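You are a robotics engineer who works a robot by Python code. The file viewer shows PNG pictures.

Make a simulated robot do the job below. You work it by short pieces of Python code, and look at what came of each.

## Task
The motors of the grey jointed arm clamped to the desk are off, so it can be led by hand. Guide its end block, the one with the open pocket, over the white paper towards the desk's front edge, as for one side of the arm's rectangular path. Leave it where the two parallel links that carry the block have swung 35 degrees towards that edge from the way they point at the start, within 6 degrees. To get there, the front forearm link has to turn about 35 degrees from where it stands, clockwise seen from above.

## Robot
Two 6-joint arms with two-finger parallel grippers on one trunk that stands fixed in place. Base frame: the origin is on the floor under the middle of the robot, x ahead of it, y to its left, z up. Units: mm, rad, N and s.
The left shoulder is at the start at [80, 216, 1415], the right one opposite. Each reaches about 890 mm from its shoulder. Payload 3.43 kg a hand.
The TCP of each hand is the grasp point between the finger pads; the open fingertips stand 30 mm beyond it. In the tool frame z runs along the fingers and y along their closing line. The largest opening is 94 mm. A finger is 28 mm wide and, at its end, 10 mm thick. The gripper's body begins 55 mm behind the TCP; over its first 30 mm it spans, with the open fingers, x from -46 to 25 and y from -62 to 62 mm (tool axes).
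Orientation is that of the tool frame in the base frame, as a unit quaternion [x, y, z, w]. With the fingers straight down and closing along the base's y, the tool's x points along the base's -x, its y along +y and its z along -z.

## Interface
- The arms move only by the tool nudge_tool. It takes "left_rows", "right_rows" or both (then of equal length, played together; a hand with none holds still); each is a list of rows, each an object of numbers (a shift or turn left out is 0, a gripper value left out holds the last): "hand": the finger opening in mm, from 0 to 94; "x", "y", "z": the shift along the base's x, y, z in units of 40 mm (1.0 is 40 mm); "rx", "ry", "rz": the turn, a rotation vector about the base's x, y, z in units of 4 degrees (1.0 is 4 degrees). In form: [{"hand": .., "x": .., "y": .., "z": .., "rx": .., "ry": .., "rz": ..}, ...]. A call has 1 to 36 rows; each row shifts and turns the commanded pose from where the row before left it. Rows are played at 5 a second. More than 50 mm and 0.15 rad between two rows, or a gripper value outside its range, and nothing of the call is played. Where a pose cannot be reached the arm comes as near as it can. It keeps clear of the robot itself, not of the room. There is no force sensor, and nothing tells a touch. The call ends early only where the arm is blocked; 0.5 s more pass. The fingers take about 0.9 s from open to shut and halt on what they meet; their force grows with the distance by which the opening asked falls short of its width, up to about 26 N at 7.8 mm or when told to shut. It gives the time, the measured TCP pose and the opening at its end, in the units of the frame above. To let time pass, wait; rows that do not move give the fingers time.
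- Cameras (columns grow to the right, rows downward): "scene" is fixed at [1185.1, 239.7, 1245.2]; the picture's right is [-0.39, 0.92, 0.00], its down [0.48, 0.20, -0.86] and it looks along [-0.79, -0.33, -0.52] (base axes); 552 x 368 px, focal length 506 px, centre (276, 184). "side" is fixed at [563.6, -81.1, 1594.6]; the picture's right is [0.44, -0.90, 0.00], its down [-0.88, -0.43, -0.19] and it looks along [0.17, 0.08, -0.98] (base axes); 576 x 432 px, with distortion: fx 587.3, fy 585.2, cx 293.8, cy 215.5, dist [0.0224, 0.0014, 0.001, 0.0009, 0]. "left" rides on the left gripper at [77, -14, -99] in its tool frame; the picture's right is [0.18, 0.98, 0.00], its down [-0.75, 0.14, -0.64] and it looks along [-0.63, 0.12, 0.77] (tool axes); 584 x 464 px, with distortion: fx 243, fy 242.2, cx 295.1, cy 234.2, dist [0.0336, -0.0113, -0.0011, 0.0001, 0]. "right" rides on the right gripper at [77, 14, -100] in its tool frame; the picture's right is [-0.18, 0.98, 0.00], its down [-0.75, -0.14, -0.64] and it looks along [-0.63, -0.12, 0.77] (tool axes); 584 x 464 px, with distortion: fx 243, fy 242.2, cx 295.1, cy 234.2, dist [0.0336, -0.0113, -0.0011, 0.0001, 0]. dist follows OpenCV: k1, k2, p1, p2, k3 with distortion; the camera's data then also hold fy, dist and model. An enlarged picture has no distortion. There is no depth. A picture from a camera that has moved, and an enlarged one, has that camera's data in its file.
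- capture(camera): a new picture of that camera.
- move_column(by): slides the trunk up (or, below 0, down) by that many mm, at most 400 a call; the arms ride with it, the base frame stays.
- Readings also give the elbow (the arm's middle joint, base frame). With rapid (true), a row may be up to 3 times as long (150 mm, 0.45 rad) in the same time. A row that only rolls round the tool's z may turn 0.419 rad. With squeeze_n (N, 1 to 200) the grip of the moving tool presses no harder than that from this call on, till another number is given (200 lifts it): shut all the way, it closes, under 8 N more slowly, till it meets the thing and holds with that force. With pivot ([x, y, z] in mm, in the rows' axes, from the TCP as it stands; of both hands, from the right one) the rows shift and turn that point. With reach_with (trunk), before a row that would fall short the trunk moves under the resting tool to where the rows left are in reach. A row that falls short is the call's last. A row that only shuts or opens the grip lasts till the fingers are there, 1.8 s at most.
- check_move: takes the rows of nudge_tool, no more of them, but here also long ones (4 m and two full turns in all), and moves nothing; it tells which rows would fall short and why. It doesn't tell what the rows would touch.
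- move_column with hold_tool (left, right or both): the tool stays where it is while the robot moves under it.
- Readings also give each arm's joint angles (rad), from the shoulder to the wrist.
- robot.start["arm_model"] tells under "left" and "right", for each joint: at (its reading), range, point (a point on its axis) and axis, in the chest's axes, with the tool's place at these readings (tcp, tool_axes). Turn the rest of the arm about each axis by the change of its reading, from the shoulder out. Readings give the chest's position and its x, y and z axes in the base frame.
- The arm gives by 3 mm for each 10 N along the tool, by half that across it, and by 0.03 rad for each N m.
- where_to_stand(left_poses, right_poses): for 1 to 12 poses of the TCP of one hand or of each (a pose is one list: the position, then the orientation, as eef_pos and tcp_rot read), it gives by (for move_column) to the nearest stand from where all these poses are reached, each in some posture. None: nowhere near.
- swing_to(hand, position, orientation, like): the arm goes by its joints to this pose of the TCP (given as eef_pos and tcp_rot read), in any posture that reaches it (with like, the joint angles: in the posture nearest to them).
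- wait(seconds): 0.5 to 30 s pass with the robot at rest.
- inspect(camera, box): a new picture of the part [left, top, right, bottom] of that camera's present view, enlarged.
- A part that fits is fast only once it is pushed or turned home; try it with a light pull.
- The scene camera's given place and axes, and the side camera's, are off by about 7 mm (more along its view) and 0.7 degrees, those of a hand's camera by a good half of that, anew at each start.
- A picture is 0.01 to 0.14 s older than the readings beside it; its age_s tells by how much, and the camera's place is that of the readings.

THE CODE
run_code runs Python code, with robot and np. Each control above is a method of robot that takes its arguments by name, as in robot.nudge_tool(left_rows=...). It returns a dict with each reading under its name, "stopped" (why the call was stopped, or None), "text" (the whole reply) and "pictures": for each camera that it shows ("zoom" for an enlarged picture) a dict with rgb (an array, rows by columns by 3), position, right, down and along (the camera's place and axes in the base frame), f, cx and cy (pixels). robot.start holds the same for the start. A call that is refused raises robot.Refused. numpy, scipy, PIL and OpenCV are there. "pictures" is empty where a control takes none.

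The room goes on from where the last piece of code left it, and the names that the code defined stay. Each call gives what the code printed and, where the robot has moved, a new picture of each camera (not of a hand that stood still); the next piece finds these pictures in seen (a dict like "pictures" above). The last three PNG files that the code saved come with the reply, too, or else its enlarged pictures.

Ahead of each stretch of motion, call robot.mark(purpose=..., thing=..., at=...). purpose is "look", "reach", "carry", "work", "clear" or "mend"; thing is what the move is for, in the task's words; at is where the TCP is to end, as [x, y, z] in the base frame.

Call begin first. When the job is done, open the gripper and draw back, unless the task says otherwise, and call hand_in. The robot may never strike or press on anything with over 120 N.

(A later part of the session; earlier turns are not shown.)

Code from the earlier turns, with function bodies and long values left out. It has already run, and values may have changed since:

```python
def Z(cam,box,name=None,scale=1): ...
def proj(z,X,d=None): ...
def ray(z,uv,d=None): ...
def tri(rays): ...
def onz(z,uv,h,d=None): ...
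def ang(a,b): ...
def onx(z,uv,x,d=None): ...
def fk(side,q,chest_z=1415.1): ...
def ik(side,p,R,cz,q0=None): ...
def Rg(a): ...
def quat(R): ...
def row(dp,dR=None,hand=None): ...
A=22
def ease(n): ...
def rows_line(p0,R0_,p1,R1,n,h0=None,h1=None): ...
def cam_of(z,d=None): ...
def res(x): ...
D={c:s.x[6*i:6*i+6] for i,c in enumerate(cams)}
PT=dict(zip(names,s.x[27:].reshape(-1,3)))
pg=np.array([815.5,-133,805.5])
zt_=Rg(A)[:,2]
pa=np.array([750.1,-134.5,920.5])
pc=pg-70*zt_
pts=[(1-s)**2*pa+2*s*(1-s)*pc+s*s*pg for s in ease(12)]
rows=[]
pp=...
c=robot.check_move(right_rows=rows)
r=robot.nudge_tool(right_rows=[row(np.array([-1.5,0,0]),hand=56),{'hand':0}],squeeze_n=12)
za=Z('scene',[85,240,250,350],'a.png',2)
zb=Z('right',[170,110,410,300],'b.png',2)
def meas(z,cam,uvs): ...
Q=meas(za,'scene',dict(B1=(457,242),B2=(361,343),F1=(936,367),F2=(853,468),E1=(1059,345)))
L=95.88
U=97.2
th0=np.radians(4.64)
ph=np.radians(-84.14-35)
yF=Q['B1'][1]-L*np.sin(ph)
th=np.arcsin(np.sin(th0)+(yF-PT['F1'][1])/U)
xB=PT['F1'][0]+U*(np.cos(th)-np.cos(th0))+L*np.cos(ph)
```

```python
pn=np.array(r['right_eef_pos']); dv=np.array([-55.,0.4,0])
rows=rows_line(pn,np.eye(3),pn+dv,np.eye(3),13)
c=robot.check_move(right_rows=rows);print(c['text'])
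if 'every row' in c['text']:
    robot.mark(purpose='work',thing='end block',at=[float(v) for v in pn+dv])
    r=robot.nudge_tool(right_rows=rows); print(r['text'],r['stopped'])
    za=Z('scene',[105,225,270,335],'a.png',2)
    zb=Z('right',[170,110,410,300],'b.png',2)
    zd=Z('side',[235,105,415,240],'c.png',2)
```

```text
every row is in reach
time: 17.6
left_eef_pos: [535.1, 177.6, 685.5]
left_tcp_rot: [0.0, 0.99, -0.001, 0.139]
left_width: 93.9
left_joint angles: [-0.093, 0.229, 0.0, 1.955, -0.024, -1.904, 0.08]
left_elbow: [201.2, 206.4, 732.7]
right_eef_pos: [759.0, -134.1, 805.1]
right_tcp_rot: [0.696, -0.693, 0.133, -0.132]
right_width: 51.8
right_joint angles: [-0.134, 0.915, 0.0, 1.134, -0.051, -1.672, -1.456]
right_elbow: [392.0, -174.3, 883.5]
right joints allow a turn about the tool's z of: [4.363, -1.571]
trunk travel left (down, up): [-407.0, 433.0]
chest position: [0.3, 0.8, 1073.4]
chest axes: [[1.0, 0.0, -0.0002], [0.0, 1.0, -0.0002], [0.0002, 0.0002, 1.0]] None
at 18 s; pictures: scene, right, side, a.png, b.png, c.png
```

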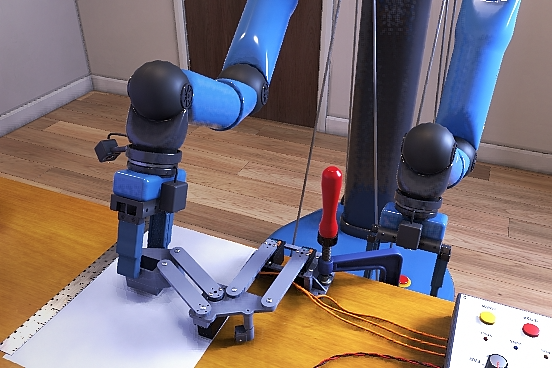

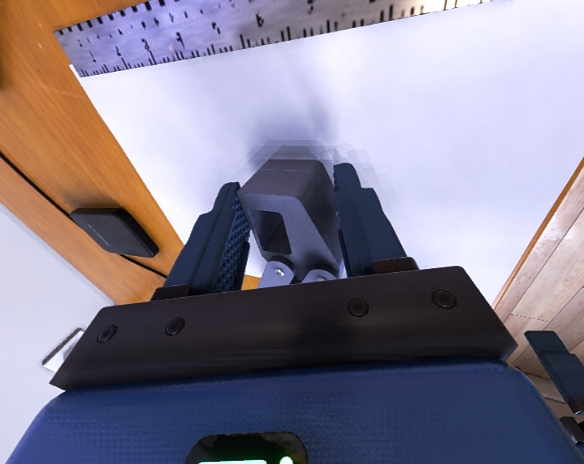

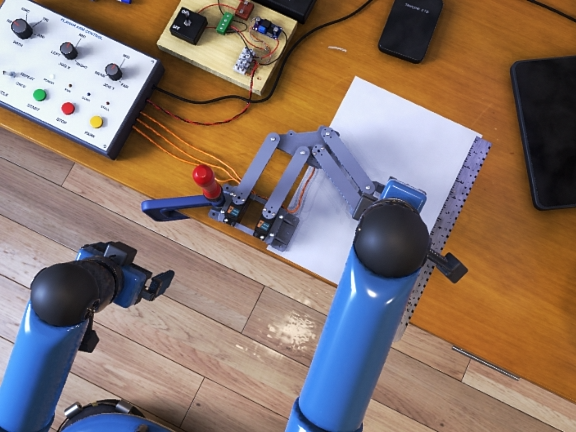

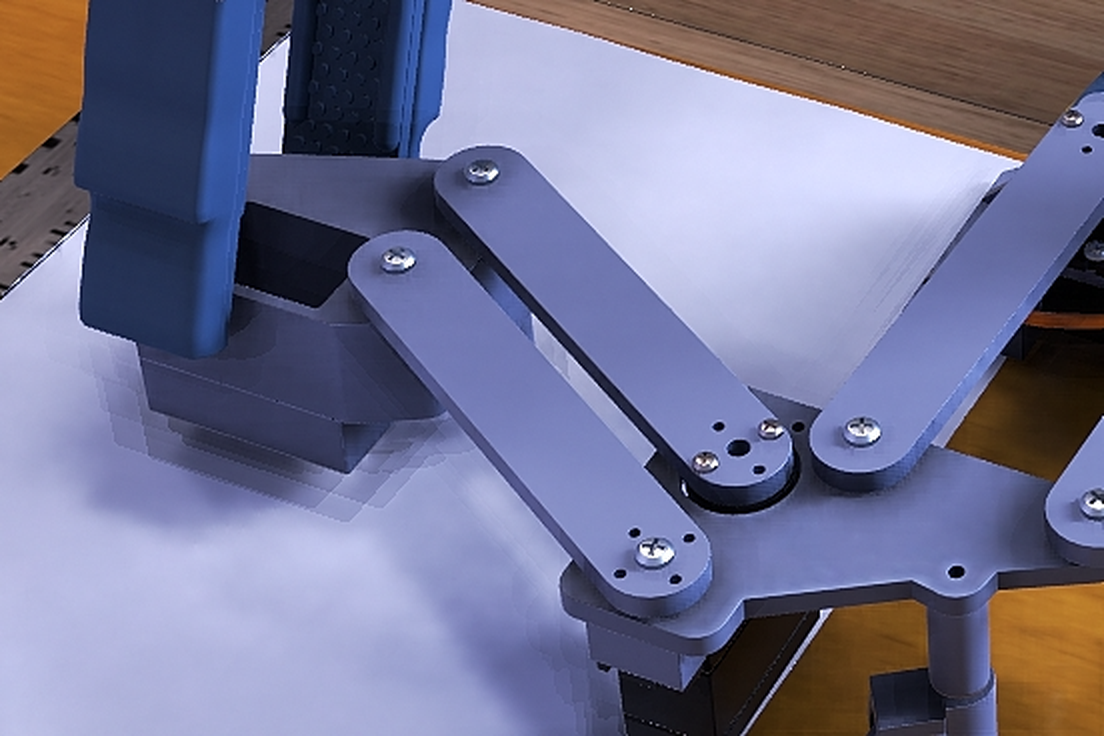

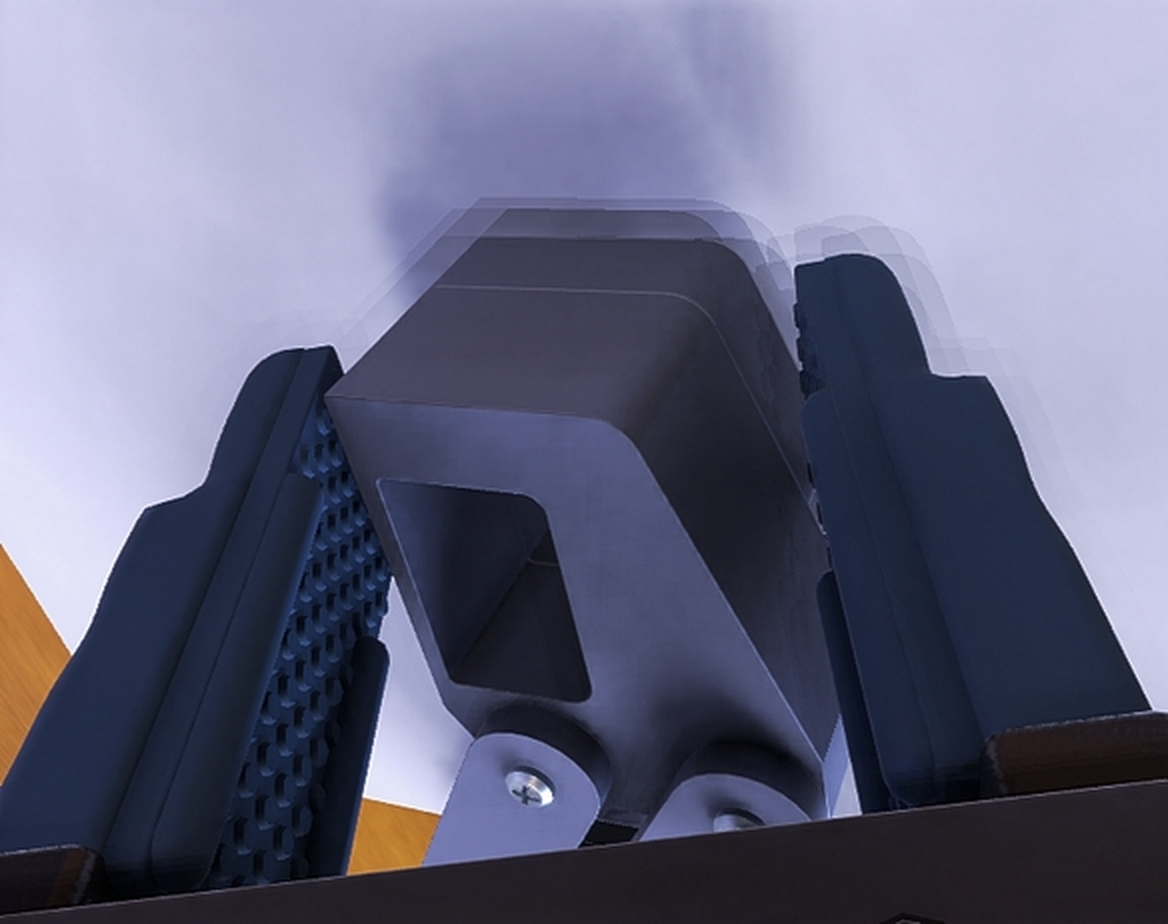

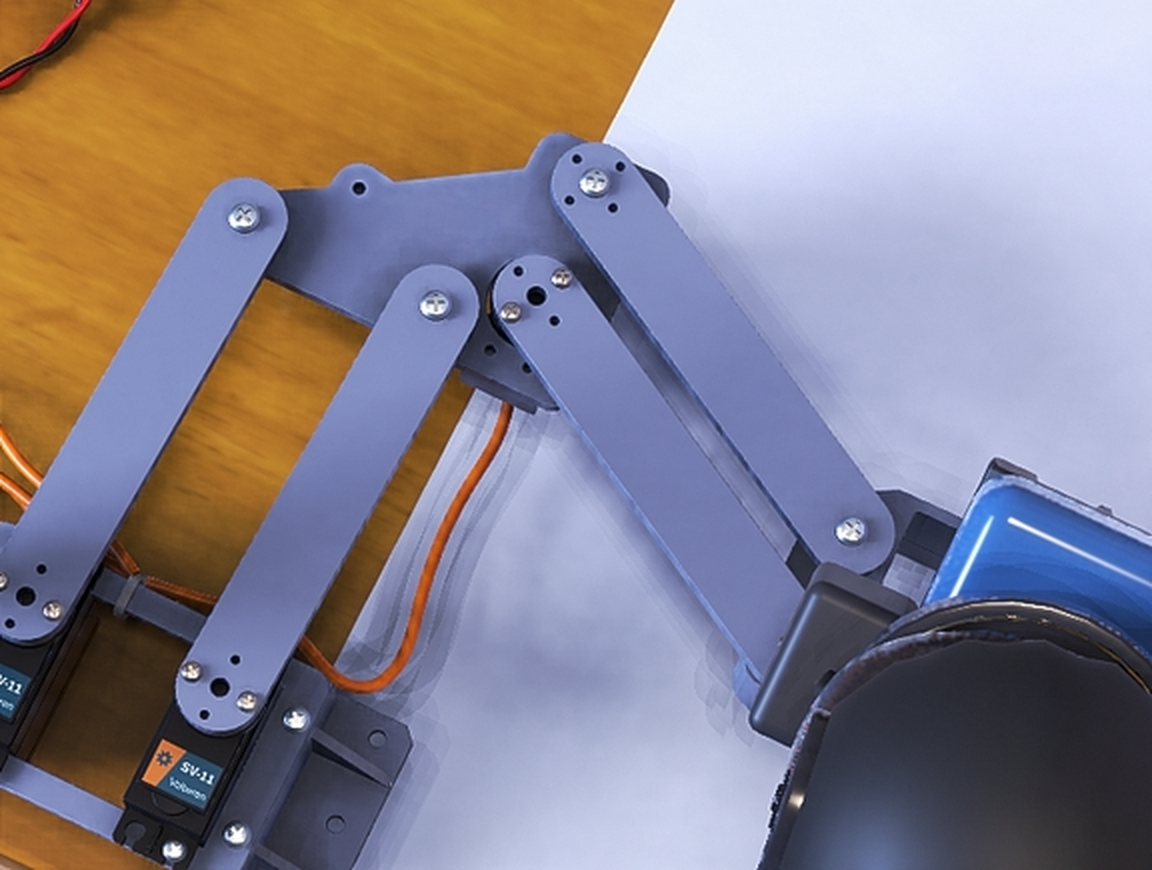

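```python
Q=meas(za,'scene',dict(B1=(481,167),B2=(398,255),F1=(738,448),F2=(654,548),E1=(862,427)))
Q=meas(zd,'side',dict(B2=(851,527),F1=(536,295),F2=(595,180),E1=(435,303),S1=(219,687)))
```

```text
B1 [746.44 -92.36 804.87] [-57.19  -1.39  -0.  ]
B2 [775.49 -92.54 804.93] [-57.1   -1.04   0.  ]
F1 [794.11  -8.37 802.69] [  0.27 -12.78   0.  ]
F2 [822.88  -8.95 804.38] [  0.07 -12.82   0.  ]
E1 [782.14  10.59 804.4 ] [ -0.04 -12.76   0.  ]
F1 B1 (np.float64(-119.57681914505196), np.float64(96.57690000553568)) swing -35.43912241771625
F2 B2 (np.float64(-119.55141306164468), np.float64(96.08800460039593)) swing -35.405101326358476
B2 [776.2  -91.94 804.93] [-56.38  -0.44   0.  ]
F1 [794.17  -8.15 802.69] [  0.33 -12.57   0.  ]
F2 [823.09  -8.71 804.38] [  0.28 -12.58   0.  ]
E1 [782.38  10.78 804.4 ] [  0.2  -12.58   0.  ]
S1 [685.27  15.5  803.34] [-0.1  -0.04  0.  ]
F2 B2 (np.float64(-119.39314084533473), np.float64(95.53428219693946)) swing -35.24682911004852
S1 E1 (np.float64(-2.785630640746077), np.float64(97.22796470773791)) swing -7.400746403375747
at 18 s; pictures: none, as the robot has not moved
```

```python
pn=np.array(r['right_eef_pos']); pe=pn+np.array([-25,0,110.]); pc=pn-55*zt_
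ss=ease(10); pts=[(1-s)**2*pn+2*s*(1-s)*pc+s*s*pe for s in ss]
rows=[{'hand':72}];pp=pn
for p,s in zip(pts,ss): rows.append(row(p-pp,hand=72 if s<0.4 else 94)); pp=p
c=robot.check_move(right_rows=rows);print(c['text'])
if 'every row' in c['text']:
    robot.mark(purpose='clear',thing='end block',at=[float(v) for v in pe])
    r=robot.nudge_tool(right_rows=rows); print(r['text'],r['stopped'])
    za=Z('scene',[105,225,270,335],'a.png',2)
    zd=Z('side',[235,105,415,240],'c.png',2)
```

```text
every row is in reach
time: 20.8
left_eef_pos: [535.1, 177.5, 685.5]
left_tcp_rot: [0.0, 0.99, -0.001, 0.139]
left_width: 93.9
left_joint angles: [-0.093, 0.229, 0.0, 1.955, -0.024, -1.904, 0.08]
left_elbow: [201.2, 206.4, 732.7]
right_eef_pos: [733.9, -133.9, 914.7]
right_tcp_rot: [-0.693, 0.696, -0.134, 0.134]
right_width: 93.8
right_joint angles: [-0.141, 1.012, 0.0, 1.316, -0.058, -1.948, -1.457]
right_elbow: [401.6, -170.5, 915.3]
right joints allow a turn about the tool's z of: [4.363, -1.396]
trunk travel left (down, up): [-407.0, 433.0]
chest position: [0.3, 0.8, 1073.4]
chest axes: [[1.0, 0.0, -0.0003], [0.0, 1.0, -0.0001], [0.0003, 0.0001, 1.0]] None
at 21 s; pictures: scene, right, side, a.png, c.png
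```

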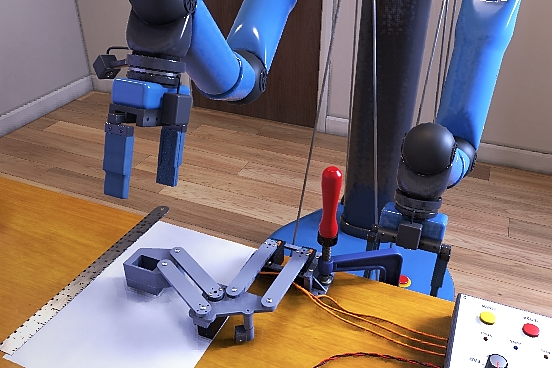

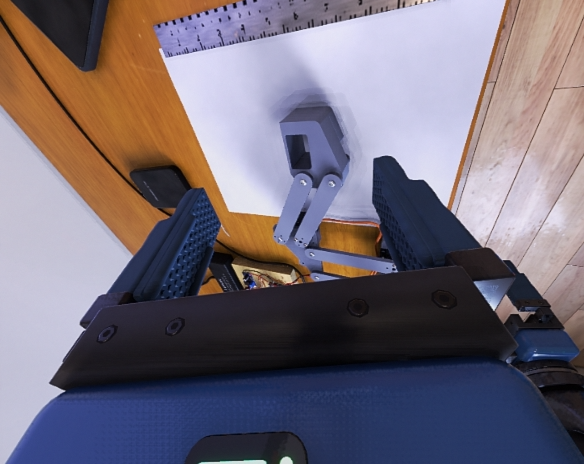

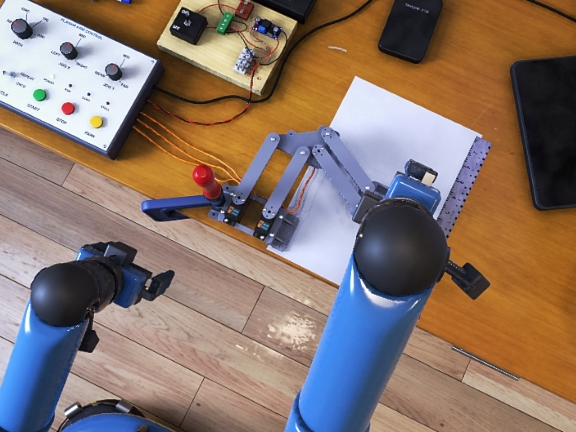

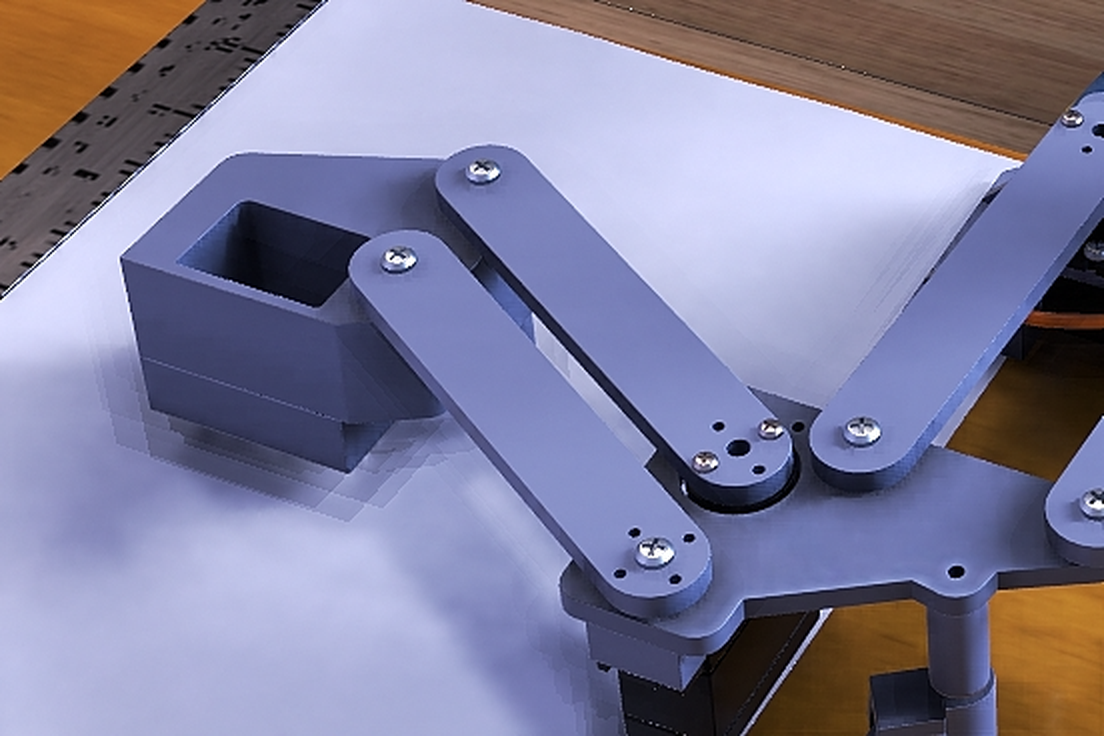

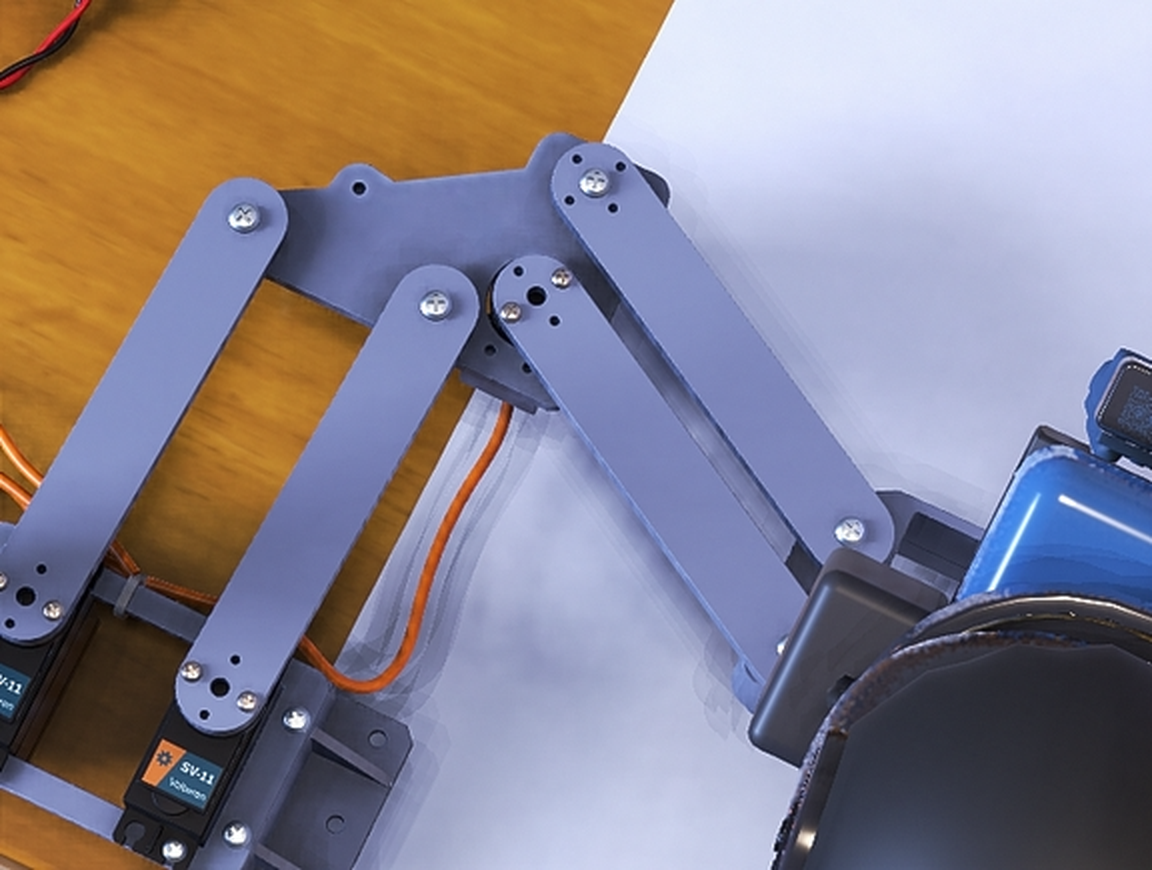

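```python
Q=meas(za,'scene',dict(B1=(482,166),B2=(399,254),F1=(738,448),F2=(654,548)))
Q=meas(zd,'side',dict(B2=(850,528),F2=(595,180)))
```

```text
B1 [746.09 -92.34 804.87] [-57.54  -1.37  -0.  ]
B2 [775.17 -92.53 804.93] [-57.42  -1.02   0.  ]
F1 [794.11  -8.37 802.69] [  0.27 -12.78   0.  ]
F2 [822.88  -8.95 804.38] [  0.07 -12.82   0.  ]
F1 B1 (np.float64(-119.75861085593075), np.float64(96.73652133620905)) swing -35.62091412859505
F2 B2 (np.float64(-119.7222252227566), np.float64(96.23664703264305)) swing -35.5759134874704
B2 [775.91 -91.84 804.93] [-56.68  -0.34   0.  ]
F2 [823.09  -8.71 804.38] [  0.28 -12.58   0.  ]
F2 B2 (np.float64(-119.57796009934441), np.float64(95.59102797288179)) swing -35.431648364058205
at 21 s; pictures: none, as the robot has not moved
```

Request:
hand_in()

```text
Handed in.
```

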